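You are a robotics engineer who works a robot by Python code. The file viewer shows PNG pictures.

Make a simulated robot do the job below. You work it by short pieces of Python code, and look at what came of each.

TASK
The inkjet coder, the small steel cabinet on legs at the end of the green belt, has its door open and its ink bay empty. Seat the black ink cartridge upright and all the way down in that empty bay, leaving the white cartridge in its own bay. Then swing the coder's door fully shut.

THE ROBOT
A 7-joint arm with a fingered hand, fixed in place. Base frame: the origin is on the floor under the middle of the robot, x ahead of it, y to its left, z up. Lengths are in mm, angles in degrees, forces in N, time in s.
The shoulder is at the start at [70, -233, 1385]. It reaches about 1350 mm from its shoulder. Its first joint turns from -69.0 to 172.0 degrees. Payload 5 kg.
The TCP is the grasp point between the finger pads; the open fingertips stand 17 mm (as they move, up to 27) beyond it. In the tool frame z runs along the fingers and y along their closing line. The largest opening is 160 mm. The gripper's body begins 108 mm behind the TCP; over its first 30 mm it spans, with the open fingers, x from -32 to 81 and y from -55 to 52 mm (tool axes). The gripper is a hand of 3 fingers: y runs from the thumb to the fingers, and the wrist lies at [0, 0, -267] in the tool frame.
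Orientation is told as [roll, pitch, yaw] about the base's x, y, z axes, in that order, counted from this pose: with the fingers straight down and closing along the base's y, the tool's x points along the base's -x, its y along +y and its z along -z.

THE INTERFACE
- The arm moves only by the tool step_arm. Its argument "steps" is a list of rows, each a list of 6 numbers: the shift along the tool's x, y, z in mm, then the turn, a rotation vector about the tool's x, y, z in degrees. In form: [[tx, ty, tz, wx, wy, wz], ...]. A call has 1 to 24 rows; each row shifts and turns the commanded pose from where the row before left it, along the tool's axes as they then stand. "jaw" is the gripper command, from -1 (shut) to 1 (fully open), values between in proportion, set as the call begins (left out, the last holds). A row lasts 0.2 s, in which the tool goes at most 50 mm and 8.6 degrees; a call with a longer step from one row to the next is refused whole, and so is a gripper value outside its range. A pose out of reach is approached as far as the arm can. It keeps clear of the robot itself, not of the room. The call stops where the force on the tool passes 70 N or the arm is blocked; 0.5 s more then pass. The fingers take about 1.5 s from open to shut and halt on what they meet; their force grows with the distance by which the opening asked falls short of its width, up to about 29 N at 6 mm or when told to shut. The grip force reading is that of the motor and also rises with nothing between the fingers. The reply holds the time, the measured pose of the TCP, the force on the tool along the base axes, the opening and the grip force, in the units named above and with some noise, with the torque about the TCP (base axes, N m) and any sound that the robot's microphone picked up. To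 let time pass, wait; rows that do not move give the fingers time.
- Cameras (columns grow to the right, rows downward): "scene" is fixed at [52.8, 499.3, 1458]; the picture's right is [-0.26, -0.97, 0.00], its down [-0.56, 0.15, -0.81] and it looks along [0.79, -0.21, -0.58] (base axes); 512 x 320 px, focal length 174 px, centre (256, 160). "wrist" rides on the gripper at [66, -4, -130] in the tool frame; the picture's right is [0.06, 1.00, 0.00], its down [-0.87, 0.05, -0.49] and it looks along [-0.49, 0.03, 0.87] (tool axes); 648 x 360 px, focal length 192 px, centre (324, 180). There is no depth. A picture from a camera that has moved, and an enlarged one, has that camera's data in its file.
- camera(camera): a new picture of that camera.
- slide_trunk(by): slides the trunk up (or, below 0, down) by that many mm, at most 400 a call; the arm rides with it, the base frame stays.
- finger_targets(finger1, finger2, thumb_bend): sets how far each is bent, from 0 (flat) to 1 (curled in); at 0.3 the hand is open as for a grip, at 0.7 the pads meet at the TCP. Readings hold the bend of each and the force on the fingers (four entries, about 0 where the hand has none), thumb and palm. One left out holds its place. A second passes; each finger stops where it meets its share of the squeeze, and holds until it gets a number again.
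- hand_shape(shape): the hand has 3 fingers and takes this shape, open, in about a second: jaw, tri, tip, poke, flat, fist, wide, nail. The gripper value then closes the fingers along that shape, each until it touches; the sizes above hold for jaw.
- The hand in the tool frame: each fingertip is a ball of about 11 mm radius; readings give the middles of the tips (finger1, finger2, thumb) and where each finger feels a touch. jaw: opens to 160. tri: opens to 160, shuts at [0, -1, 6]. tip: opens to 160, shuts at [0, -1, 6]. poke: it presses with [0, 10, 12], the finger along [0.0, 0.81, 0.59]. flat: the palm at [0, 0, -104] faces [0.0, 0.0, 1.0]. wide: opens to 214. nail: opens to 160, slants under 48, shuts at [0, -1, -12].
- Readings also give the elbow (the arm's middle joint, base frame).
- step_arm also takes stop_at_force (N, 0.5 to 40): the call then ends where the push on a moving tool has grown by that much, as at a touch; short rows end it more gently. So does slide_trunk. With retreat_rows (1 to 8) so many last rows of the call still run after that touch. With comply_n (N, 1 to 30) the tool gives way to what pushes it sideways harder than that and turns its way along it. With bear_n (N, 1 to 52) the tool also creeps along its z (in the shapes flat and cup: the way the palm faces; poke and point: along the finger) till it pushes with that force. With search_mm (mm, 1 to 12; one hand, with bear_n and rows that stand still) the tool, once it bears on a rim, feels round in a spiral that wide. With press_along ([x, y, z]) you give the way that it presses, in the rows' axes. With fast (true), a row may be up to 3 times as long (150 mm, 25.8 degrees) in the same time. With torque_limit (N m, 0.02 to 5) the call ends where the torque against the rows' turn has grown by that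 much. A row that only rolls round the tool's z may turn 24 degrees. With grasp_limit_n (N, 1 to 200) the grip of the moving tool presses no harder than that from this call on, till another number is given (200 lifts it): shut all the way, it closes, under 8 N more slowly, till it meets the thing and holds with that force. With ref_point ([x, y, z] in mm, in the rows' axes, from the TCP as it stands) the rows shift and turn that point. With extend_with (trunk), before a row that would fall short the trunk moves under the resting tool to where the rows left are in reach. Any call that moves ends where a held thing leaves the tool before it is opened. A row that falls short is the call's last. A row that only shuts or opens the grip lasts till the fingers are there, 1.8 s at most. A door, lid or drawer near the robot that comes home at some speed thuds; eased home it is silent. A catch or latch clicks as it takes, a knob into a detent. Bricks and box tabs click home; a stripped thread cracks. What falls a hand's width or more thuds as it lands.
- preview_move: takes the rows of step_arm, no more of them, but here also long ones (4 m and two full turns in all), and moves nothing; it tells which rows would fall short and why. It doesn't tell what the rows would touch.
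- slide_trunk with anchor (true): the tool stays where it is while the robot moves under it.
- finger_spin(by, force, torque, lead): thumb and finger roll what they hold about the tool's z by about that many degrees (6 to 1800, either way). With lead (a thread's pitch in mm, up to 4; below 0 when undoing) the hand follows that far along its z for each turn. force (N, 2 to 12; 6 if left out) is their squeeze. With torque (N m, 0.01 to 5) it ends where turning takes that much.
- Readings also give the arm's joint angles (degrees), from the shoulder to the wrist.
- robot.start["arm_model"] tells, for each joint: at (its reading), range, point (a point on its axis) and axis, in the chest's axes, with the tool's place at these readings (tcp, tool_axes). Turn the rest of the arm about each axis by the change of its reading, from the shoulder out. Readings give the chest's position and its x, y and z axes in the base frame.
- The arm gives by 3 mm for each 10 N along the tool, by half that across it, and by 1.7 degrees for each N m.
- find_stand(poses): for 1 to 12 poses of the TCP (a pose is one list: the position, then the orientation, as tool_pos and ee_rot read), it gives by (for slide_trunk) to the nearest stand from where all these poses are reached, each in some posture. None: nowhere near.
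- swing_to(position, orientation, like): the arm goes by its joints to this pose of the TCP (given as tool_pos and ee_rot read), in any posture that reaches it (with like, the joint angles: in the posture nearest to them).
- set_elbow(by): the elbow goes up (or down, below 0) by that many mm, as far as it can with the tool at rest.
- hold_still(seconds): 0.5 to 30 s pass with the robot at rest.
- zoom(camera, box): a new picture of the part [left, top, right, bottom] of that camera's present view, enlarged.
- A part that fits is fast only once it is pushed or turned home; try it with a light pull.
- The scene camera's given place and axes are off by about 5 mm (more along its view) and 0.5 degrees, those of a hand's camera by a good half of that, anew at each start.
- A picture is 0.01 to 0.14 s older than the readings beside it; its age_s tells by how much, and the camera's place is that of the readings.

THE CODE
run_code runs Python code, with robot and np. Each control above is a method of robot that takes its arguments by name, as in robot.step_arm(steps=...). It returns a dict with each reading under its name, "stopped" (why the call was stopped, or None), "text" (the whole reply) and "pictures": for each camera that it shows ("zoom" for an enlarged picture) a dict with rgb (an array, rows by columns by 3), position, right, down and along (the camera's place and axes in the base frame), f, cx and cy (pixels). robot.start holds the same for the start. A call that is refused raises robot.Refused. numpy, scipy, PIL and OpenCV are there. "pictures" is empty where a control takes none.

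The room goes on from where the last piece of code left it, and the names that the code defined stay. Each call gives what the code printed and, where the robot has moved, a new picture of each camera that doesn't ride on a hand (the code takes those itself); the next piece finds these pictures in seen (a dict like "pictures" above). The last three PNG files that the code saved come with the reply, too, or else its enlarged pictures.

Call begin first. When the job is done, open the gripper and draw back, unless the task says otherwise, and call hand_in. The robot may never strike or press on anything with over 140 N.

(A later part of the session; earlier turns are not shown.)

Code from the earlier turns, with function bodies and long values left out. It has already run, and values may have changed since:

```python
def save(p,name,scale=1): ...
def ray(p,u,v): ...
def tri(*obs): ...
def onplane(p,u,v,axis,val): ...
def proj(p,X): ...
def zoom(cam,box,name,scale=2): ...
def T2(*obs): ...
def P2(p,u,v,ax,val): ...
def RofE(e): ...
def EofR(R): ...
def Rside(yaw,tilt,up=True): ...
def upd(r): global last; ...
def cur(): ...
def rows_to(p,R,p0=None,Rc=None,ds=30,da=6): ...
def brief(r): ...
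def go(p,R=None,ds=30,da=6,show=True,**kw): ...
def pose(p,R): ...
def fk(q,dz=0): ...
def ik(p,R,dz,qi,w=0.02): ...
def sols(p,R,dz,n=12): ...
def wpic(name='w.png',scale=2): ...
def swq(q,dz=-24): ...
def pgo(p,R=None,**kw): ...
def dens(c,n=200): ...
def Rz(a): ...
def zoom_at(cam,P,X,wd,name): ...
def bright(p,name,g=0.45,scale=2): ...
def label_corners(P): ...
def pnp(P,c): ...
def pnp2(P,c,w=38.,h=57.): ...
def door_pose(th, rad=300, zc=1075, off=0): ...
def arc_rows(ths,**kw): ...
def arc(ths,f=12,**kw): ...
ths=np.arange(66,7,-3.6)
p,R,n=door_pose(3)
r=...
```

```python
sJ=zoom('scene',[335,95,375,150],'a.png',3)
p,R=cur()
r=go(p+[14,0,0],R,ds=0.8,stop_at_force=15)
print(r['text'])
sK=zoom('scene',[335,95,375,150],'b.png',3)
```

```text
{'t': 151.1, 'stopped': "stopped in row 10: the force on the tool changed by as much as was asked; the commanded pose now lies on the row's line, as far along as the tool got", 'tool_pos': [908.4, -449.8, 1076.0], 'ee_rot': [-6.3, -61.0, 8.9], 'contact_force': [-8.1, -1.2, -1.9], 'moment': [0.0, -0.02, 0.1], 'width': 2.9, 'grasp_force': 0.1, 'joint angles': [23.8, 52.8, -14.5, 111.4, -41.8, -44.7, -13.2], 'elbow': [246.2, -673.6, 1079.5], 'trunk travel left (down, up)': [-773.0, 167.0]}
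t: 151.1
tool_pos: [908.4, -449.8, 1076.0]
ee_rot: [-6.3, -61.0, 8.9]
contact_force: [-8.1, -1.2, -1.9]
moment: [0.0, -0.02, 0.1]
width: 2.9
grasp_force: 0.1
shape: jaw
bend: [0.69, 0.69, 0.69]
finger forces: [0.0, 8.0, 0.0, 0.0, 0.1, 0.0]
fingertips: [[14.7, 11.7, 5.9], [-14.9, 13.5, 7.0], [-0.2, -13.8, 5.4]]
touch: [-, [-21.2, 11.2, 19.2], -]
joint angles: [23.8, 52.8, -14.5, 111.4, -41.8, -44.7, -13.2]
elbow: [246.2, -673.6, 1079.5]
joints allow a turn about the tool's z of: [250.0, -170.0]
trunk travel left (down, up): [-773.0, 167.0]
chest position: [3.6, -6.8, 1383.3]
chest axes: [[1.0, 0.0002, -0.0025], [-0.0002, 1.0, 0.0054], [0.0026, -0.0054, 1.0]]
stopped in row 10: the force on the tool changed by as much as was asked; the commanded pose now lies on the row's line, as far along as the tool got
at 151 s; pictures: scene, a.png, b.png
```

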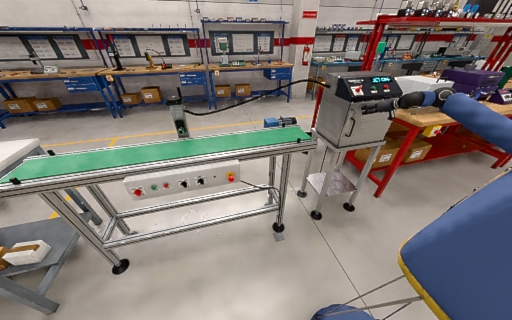

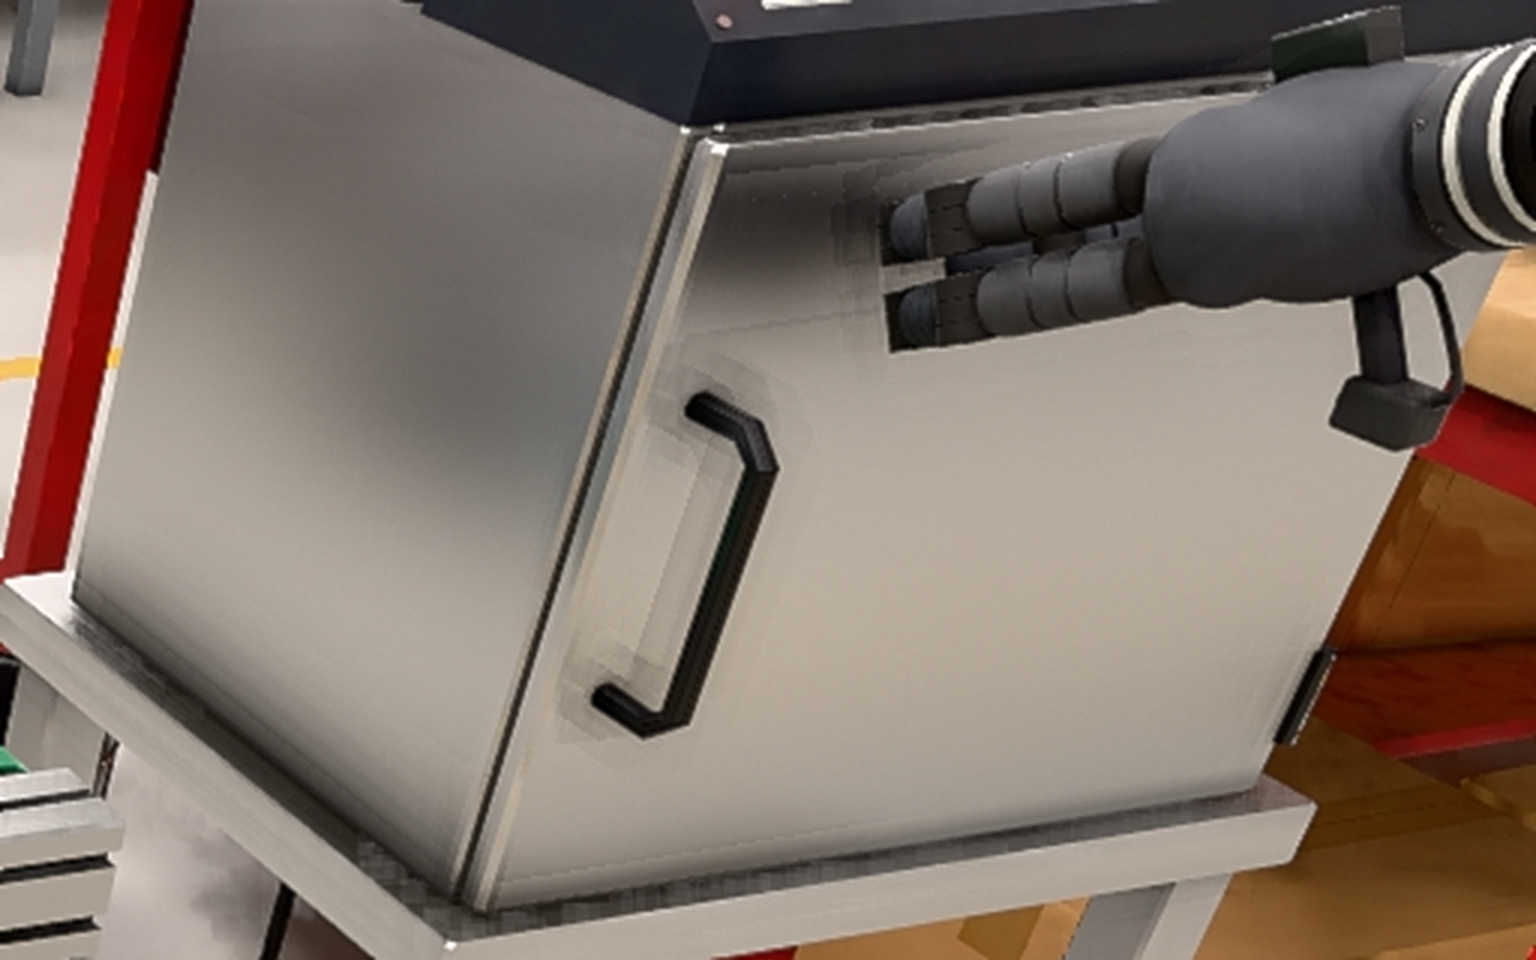

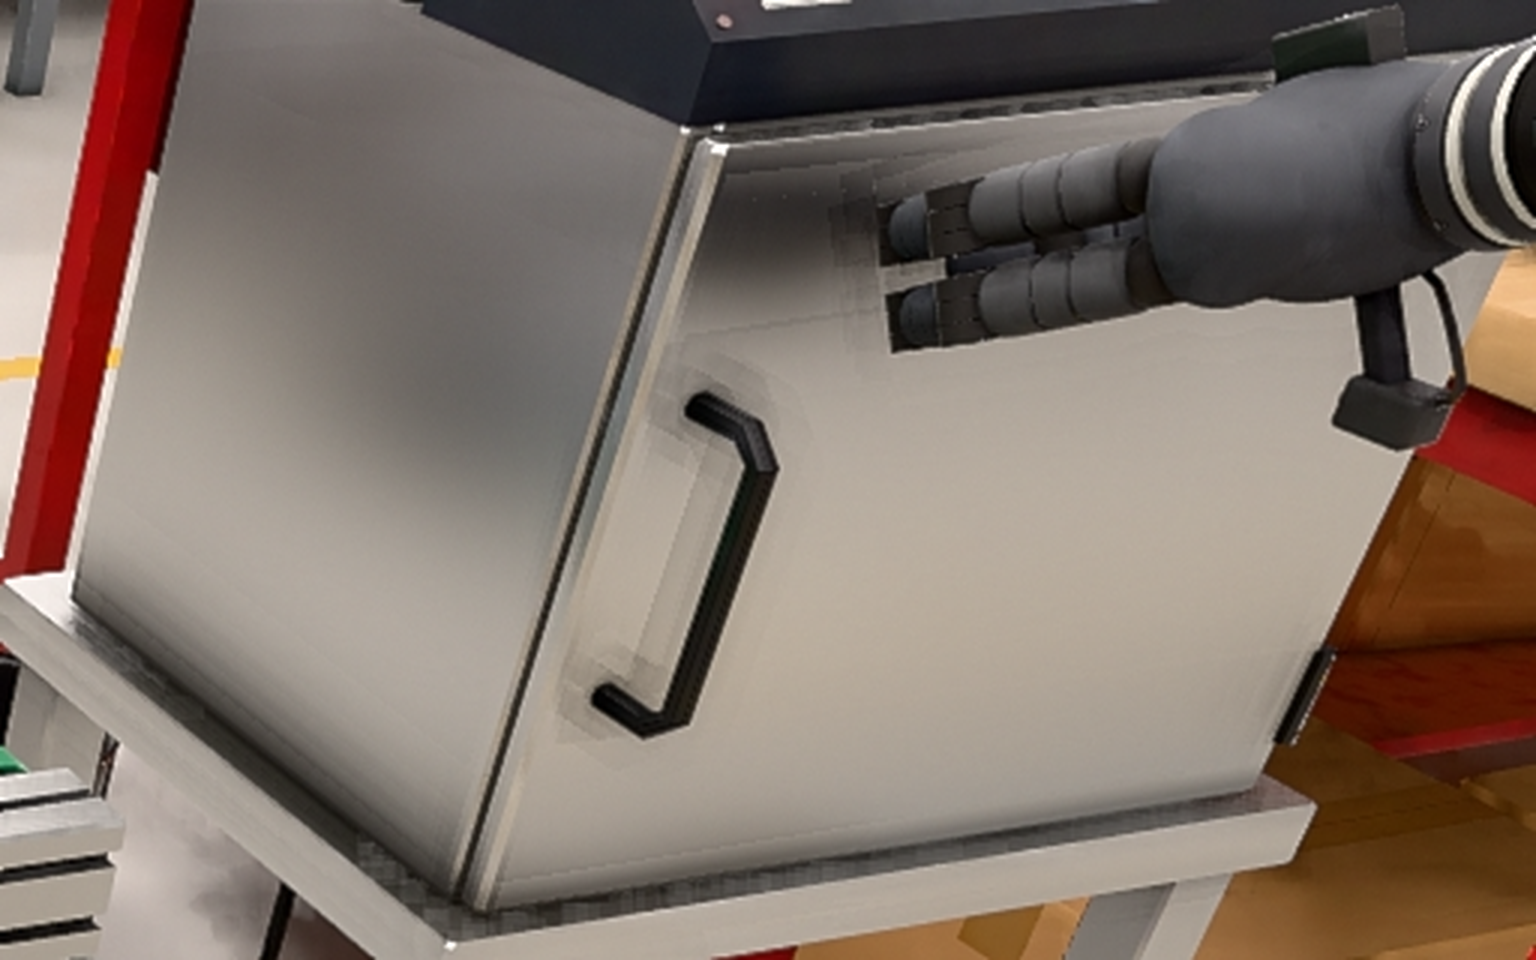

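```python
p,R=cur()
r=go(p+[-30,0,0],R,ds=5)
r=pgo([760,-480,1130],Rside(0,35,False),ds=20,da=4)
r=upd(robot.step_arm(steps=[[0]*6]*8,jaw=1));brief(r)
h=upd(robot.hold_still(seconds=4))
sL=zoom('scene',[335,95,375,150],'a.png',3)
sM=zoom('scene',[300,60,440,160],'b.png')
W23=wpic('c.png')
print('door bottom edge',onplane(sL,497/3,910/3,2,805),onplane(sL,1253/3,788/3,2,805))
print('table edge',onplane(sL,450/3,944/3,2,801),onplane(sL,1315/3,803/3,2,801))
```

```text
{'t': 152.7, 'stopped': None, 'tool_pos': [880.7, -451.1, 1076.2], 'ee_rot': [-6.2, -60.9, 8.6], 'contact_force': [0.1, -0.5, -0.3], 'moment': [-0.01, -0.01, 0.06], 'width': 3.7, 'grasp_force': 0.0, 'joint angles': [20.7, 54.9, -13.0, 115.0, -41.9, -45.1, -10.7], 'elbow': [219.9, -688.9, 1087.1], 'trunk travel left (down, up)': [-773.0, 167.0]}
{'t': 154.5, 'stopped': None, 'tool_pos': [758.6, -478.1, 1127.4], 'ee_rot': [-0.2, -55.1, 0.1], 'contact_force': [-0.1, 0.6, -0.7], 'moment': [0.01, 0.01, 0.01], 'width': 3.7, 'grasp_force': 0.2, 'joint angles': [15.9, 68.7, -5.2, 128.1, -60.6, -41.0, 19.8], 'elbow': [163.7, -754.5, 1194.6], 'trunk travel left (down, up)': [-773.0, 167.0]}
{'t': 157.4, 'stopped': None, 'tool_pos': [758.5, -478.5, 1127.2], 'ee_rot': [-0.4, -55.1, 0.3], 'contact_force': [-0.4, 0.0, 1.5], 'moment': [0.01, -0.02, 0.0], 'width': 159.0, 'grasp_force': 0.0, 'joint angles': [16.0, 68.7, -5.2, 128.1, -60.7, -40.9, 19.9], 'elbow': [163.7, -754.5, 1194.6], 'trunk travel left (down, up)': [-773.0, 167.0]}
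door bottom edge [ 936.7 -360.9  805. ] [ 940.3 -749.8  805. ]
table edge [ 923.9 -330.6  801. ] [ 927.6 -772.6  801. ]
at 161 s; pictures: scene, a.png, b.png, c.png
```

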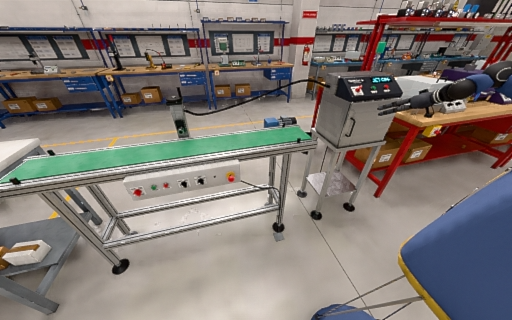

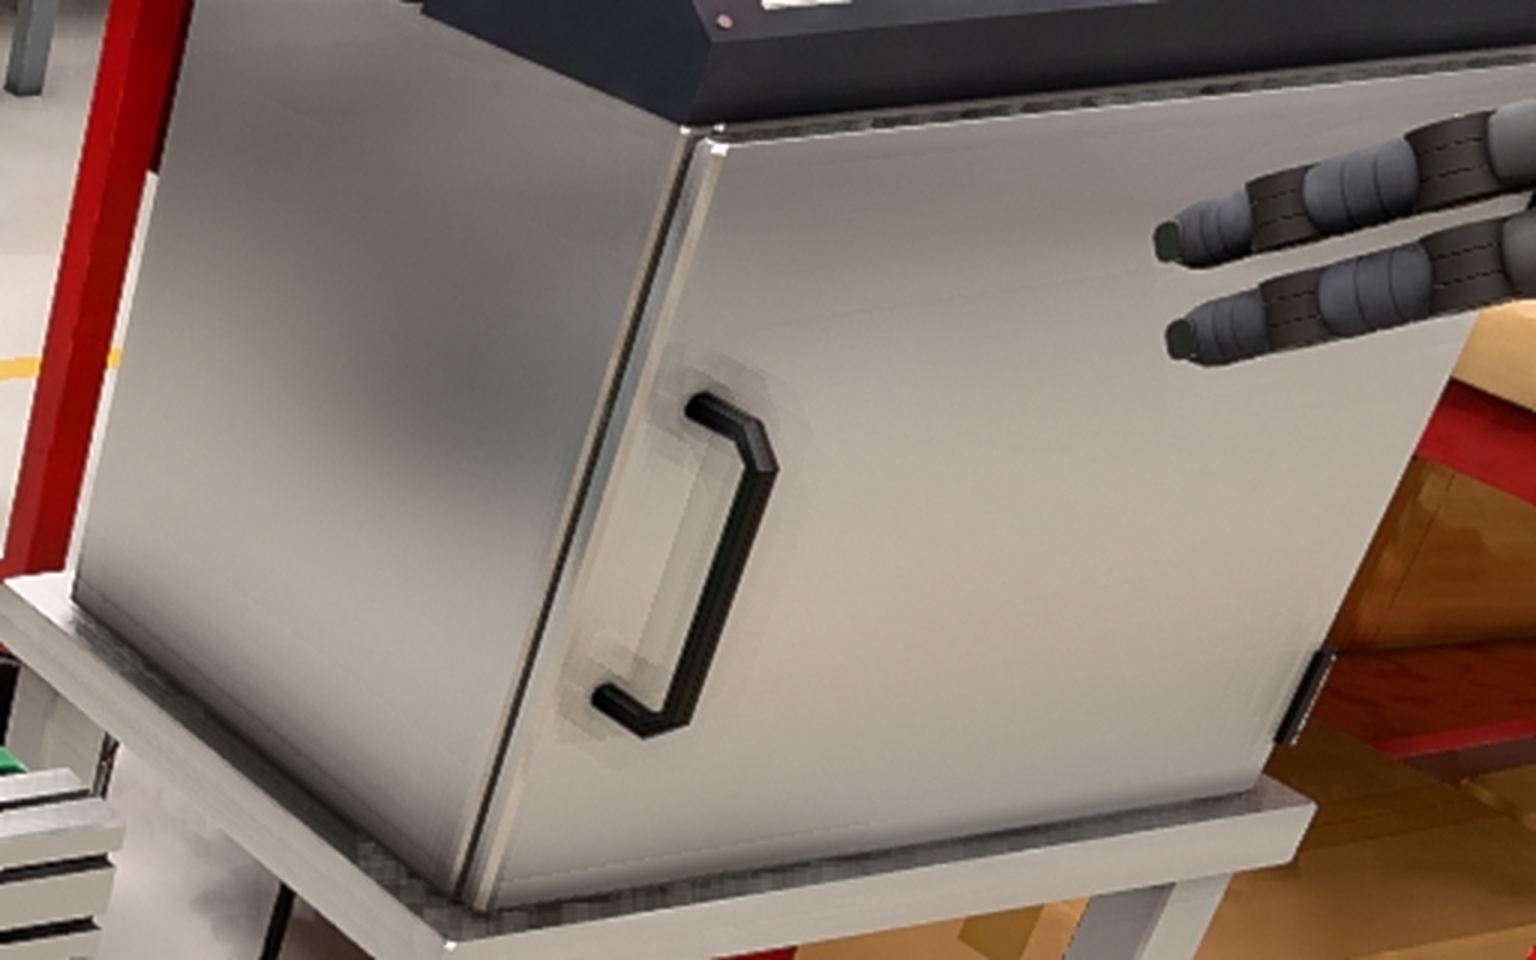

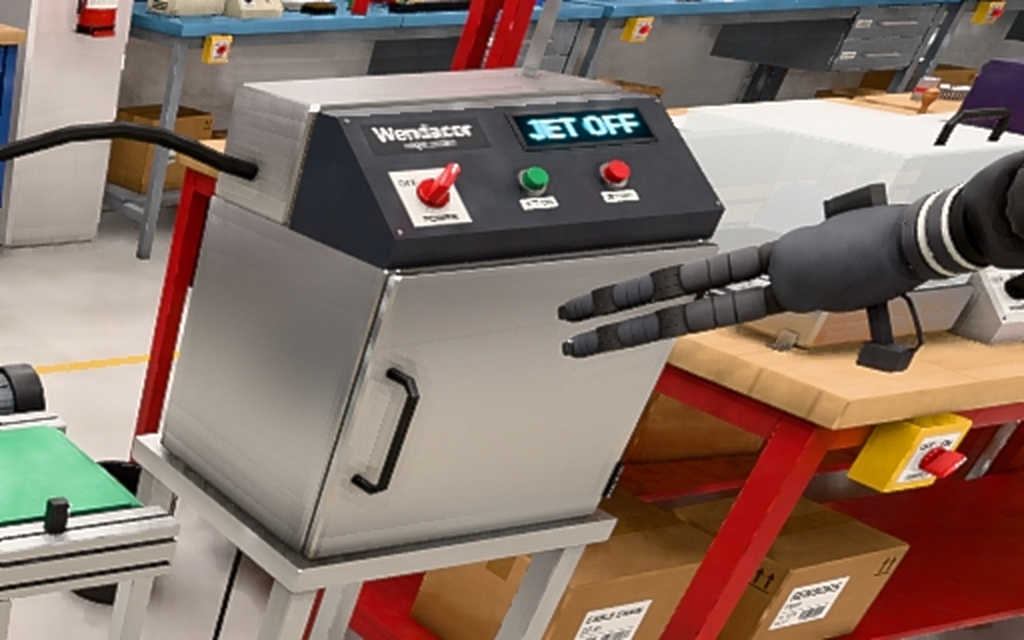

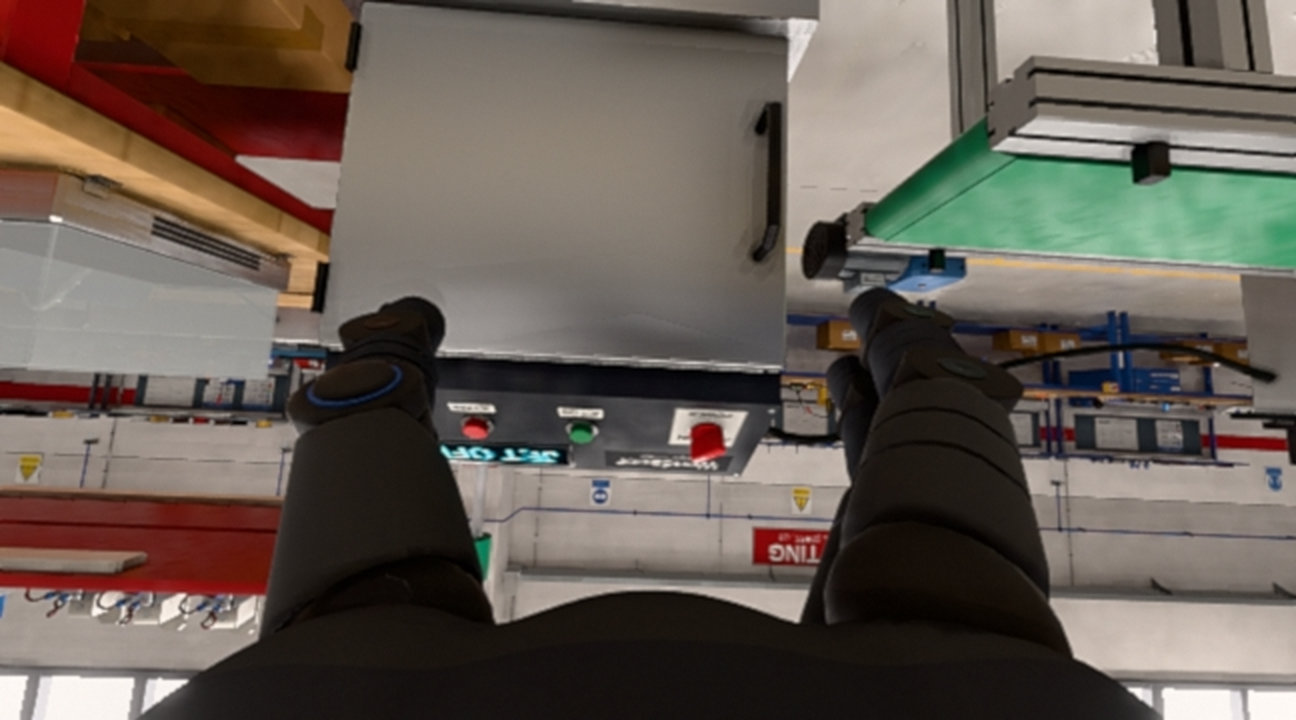

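Request:
hand_in()

```text
Handed in.
```

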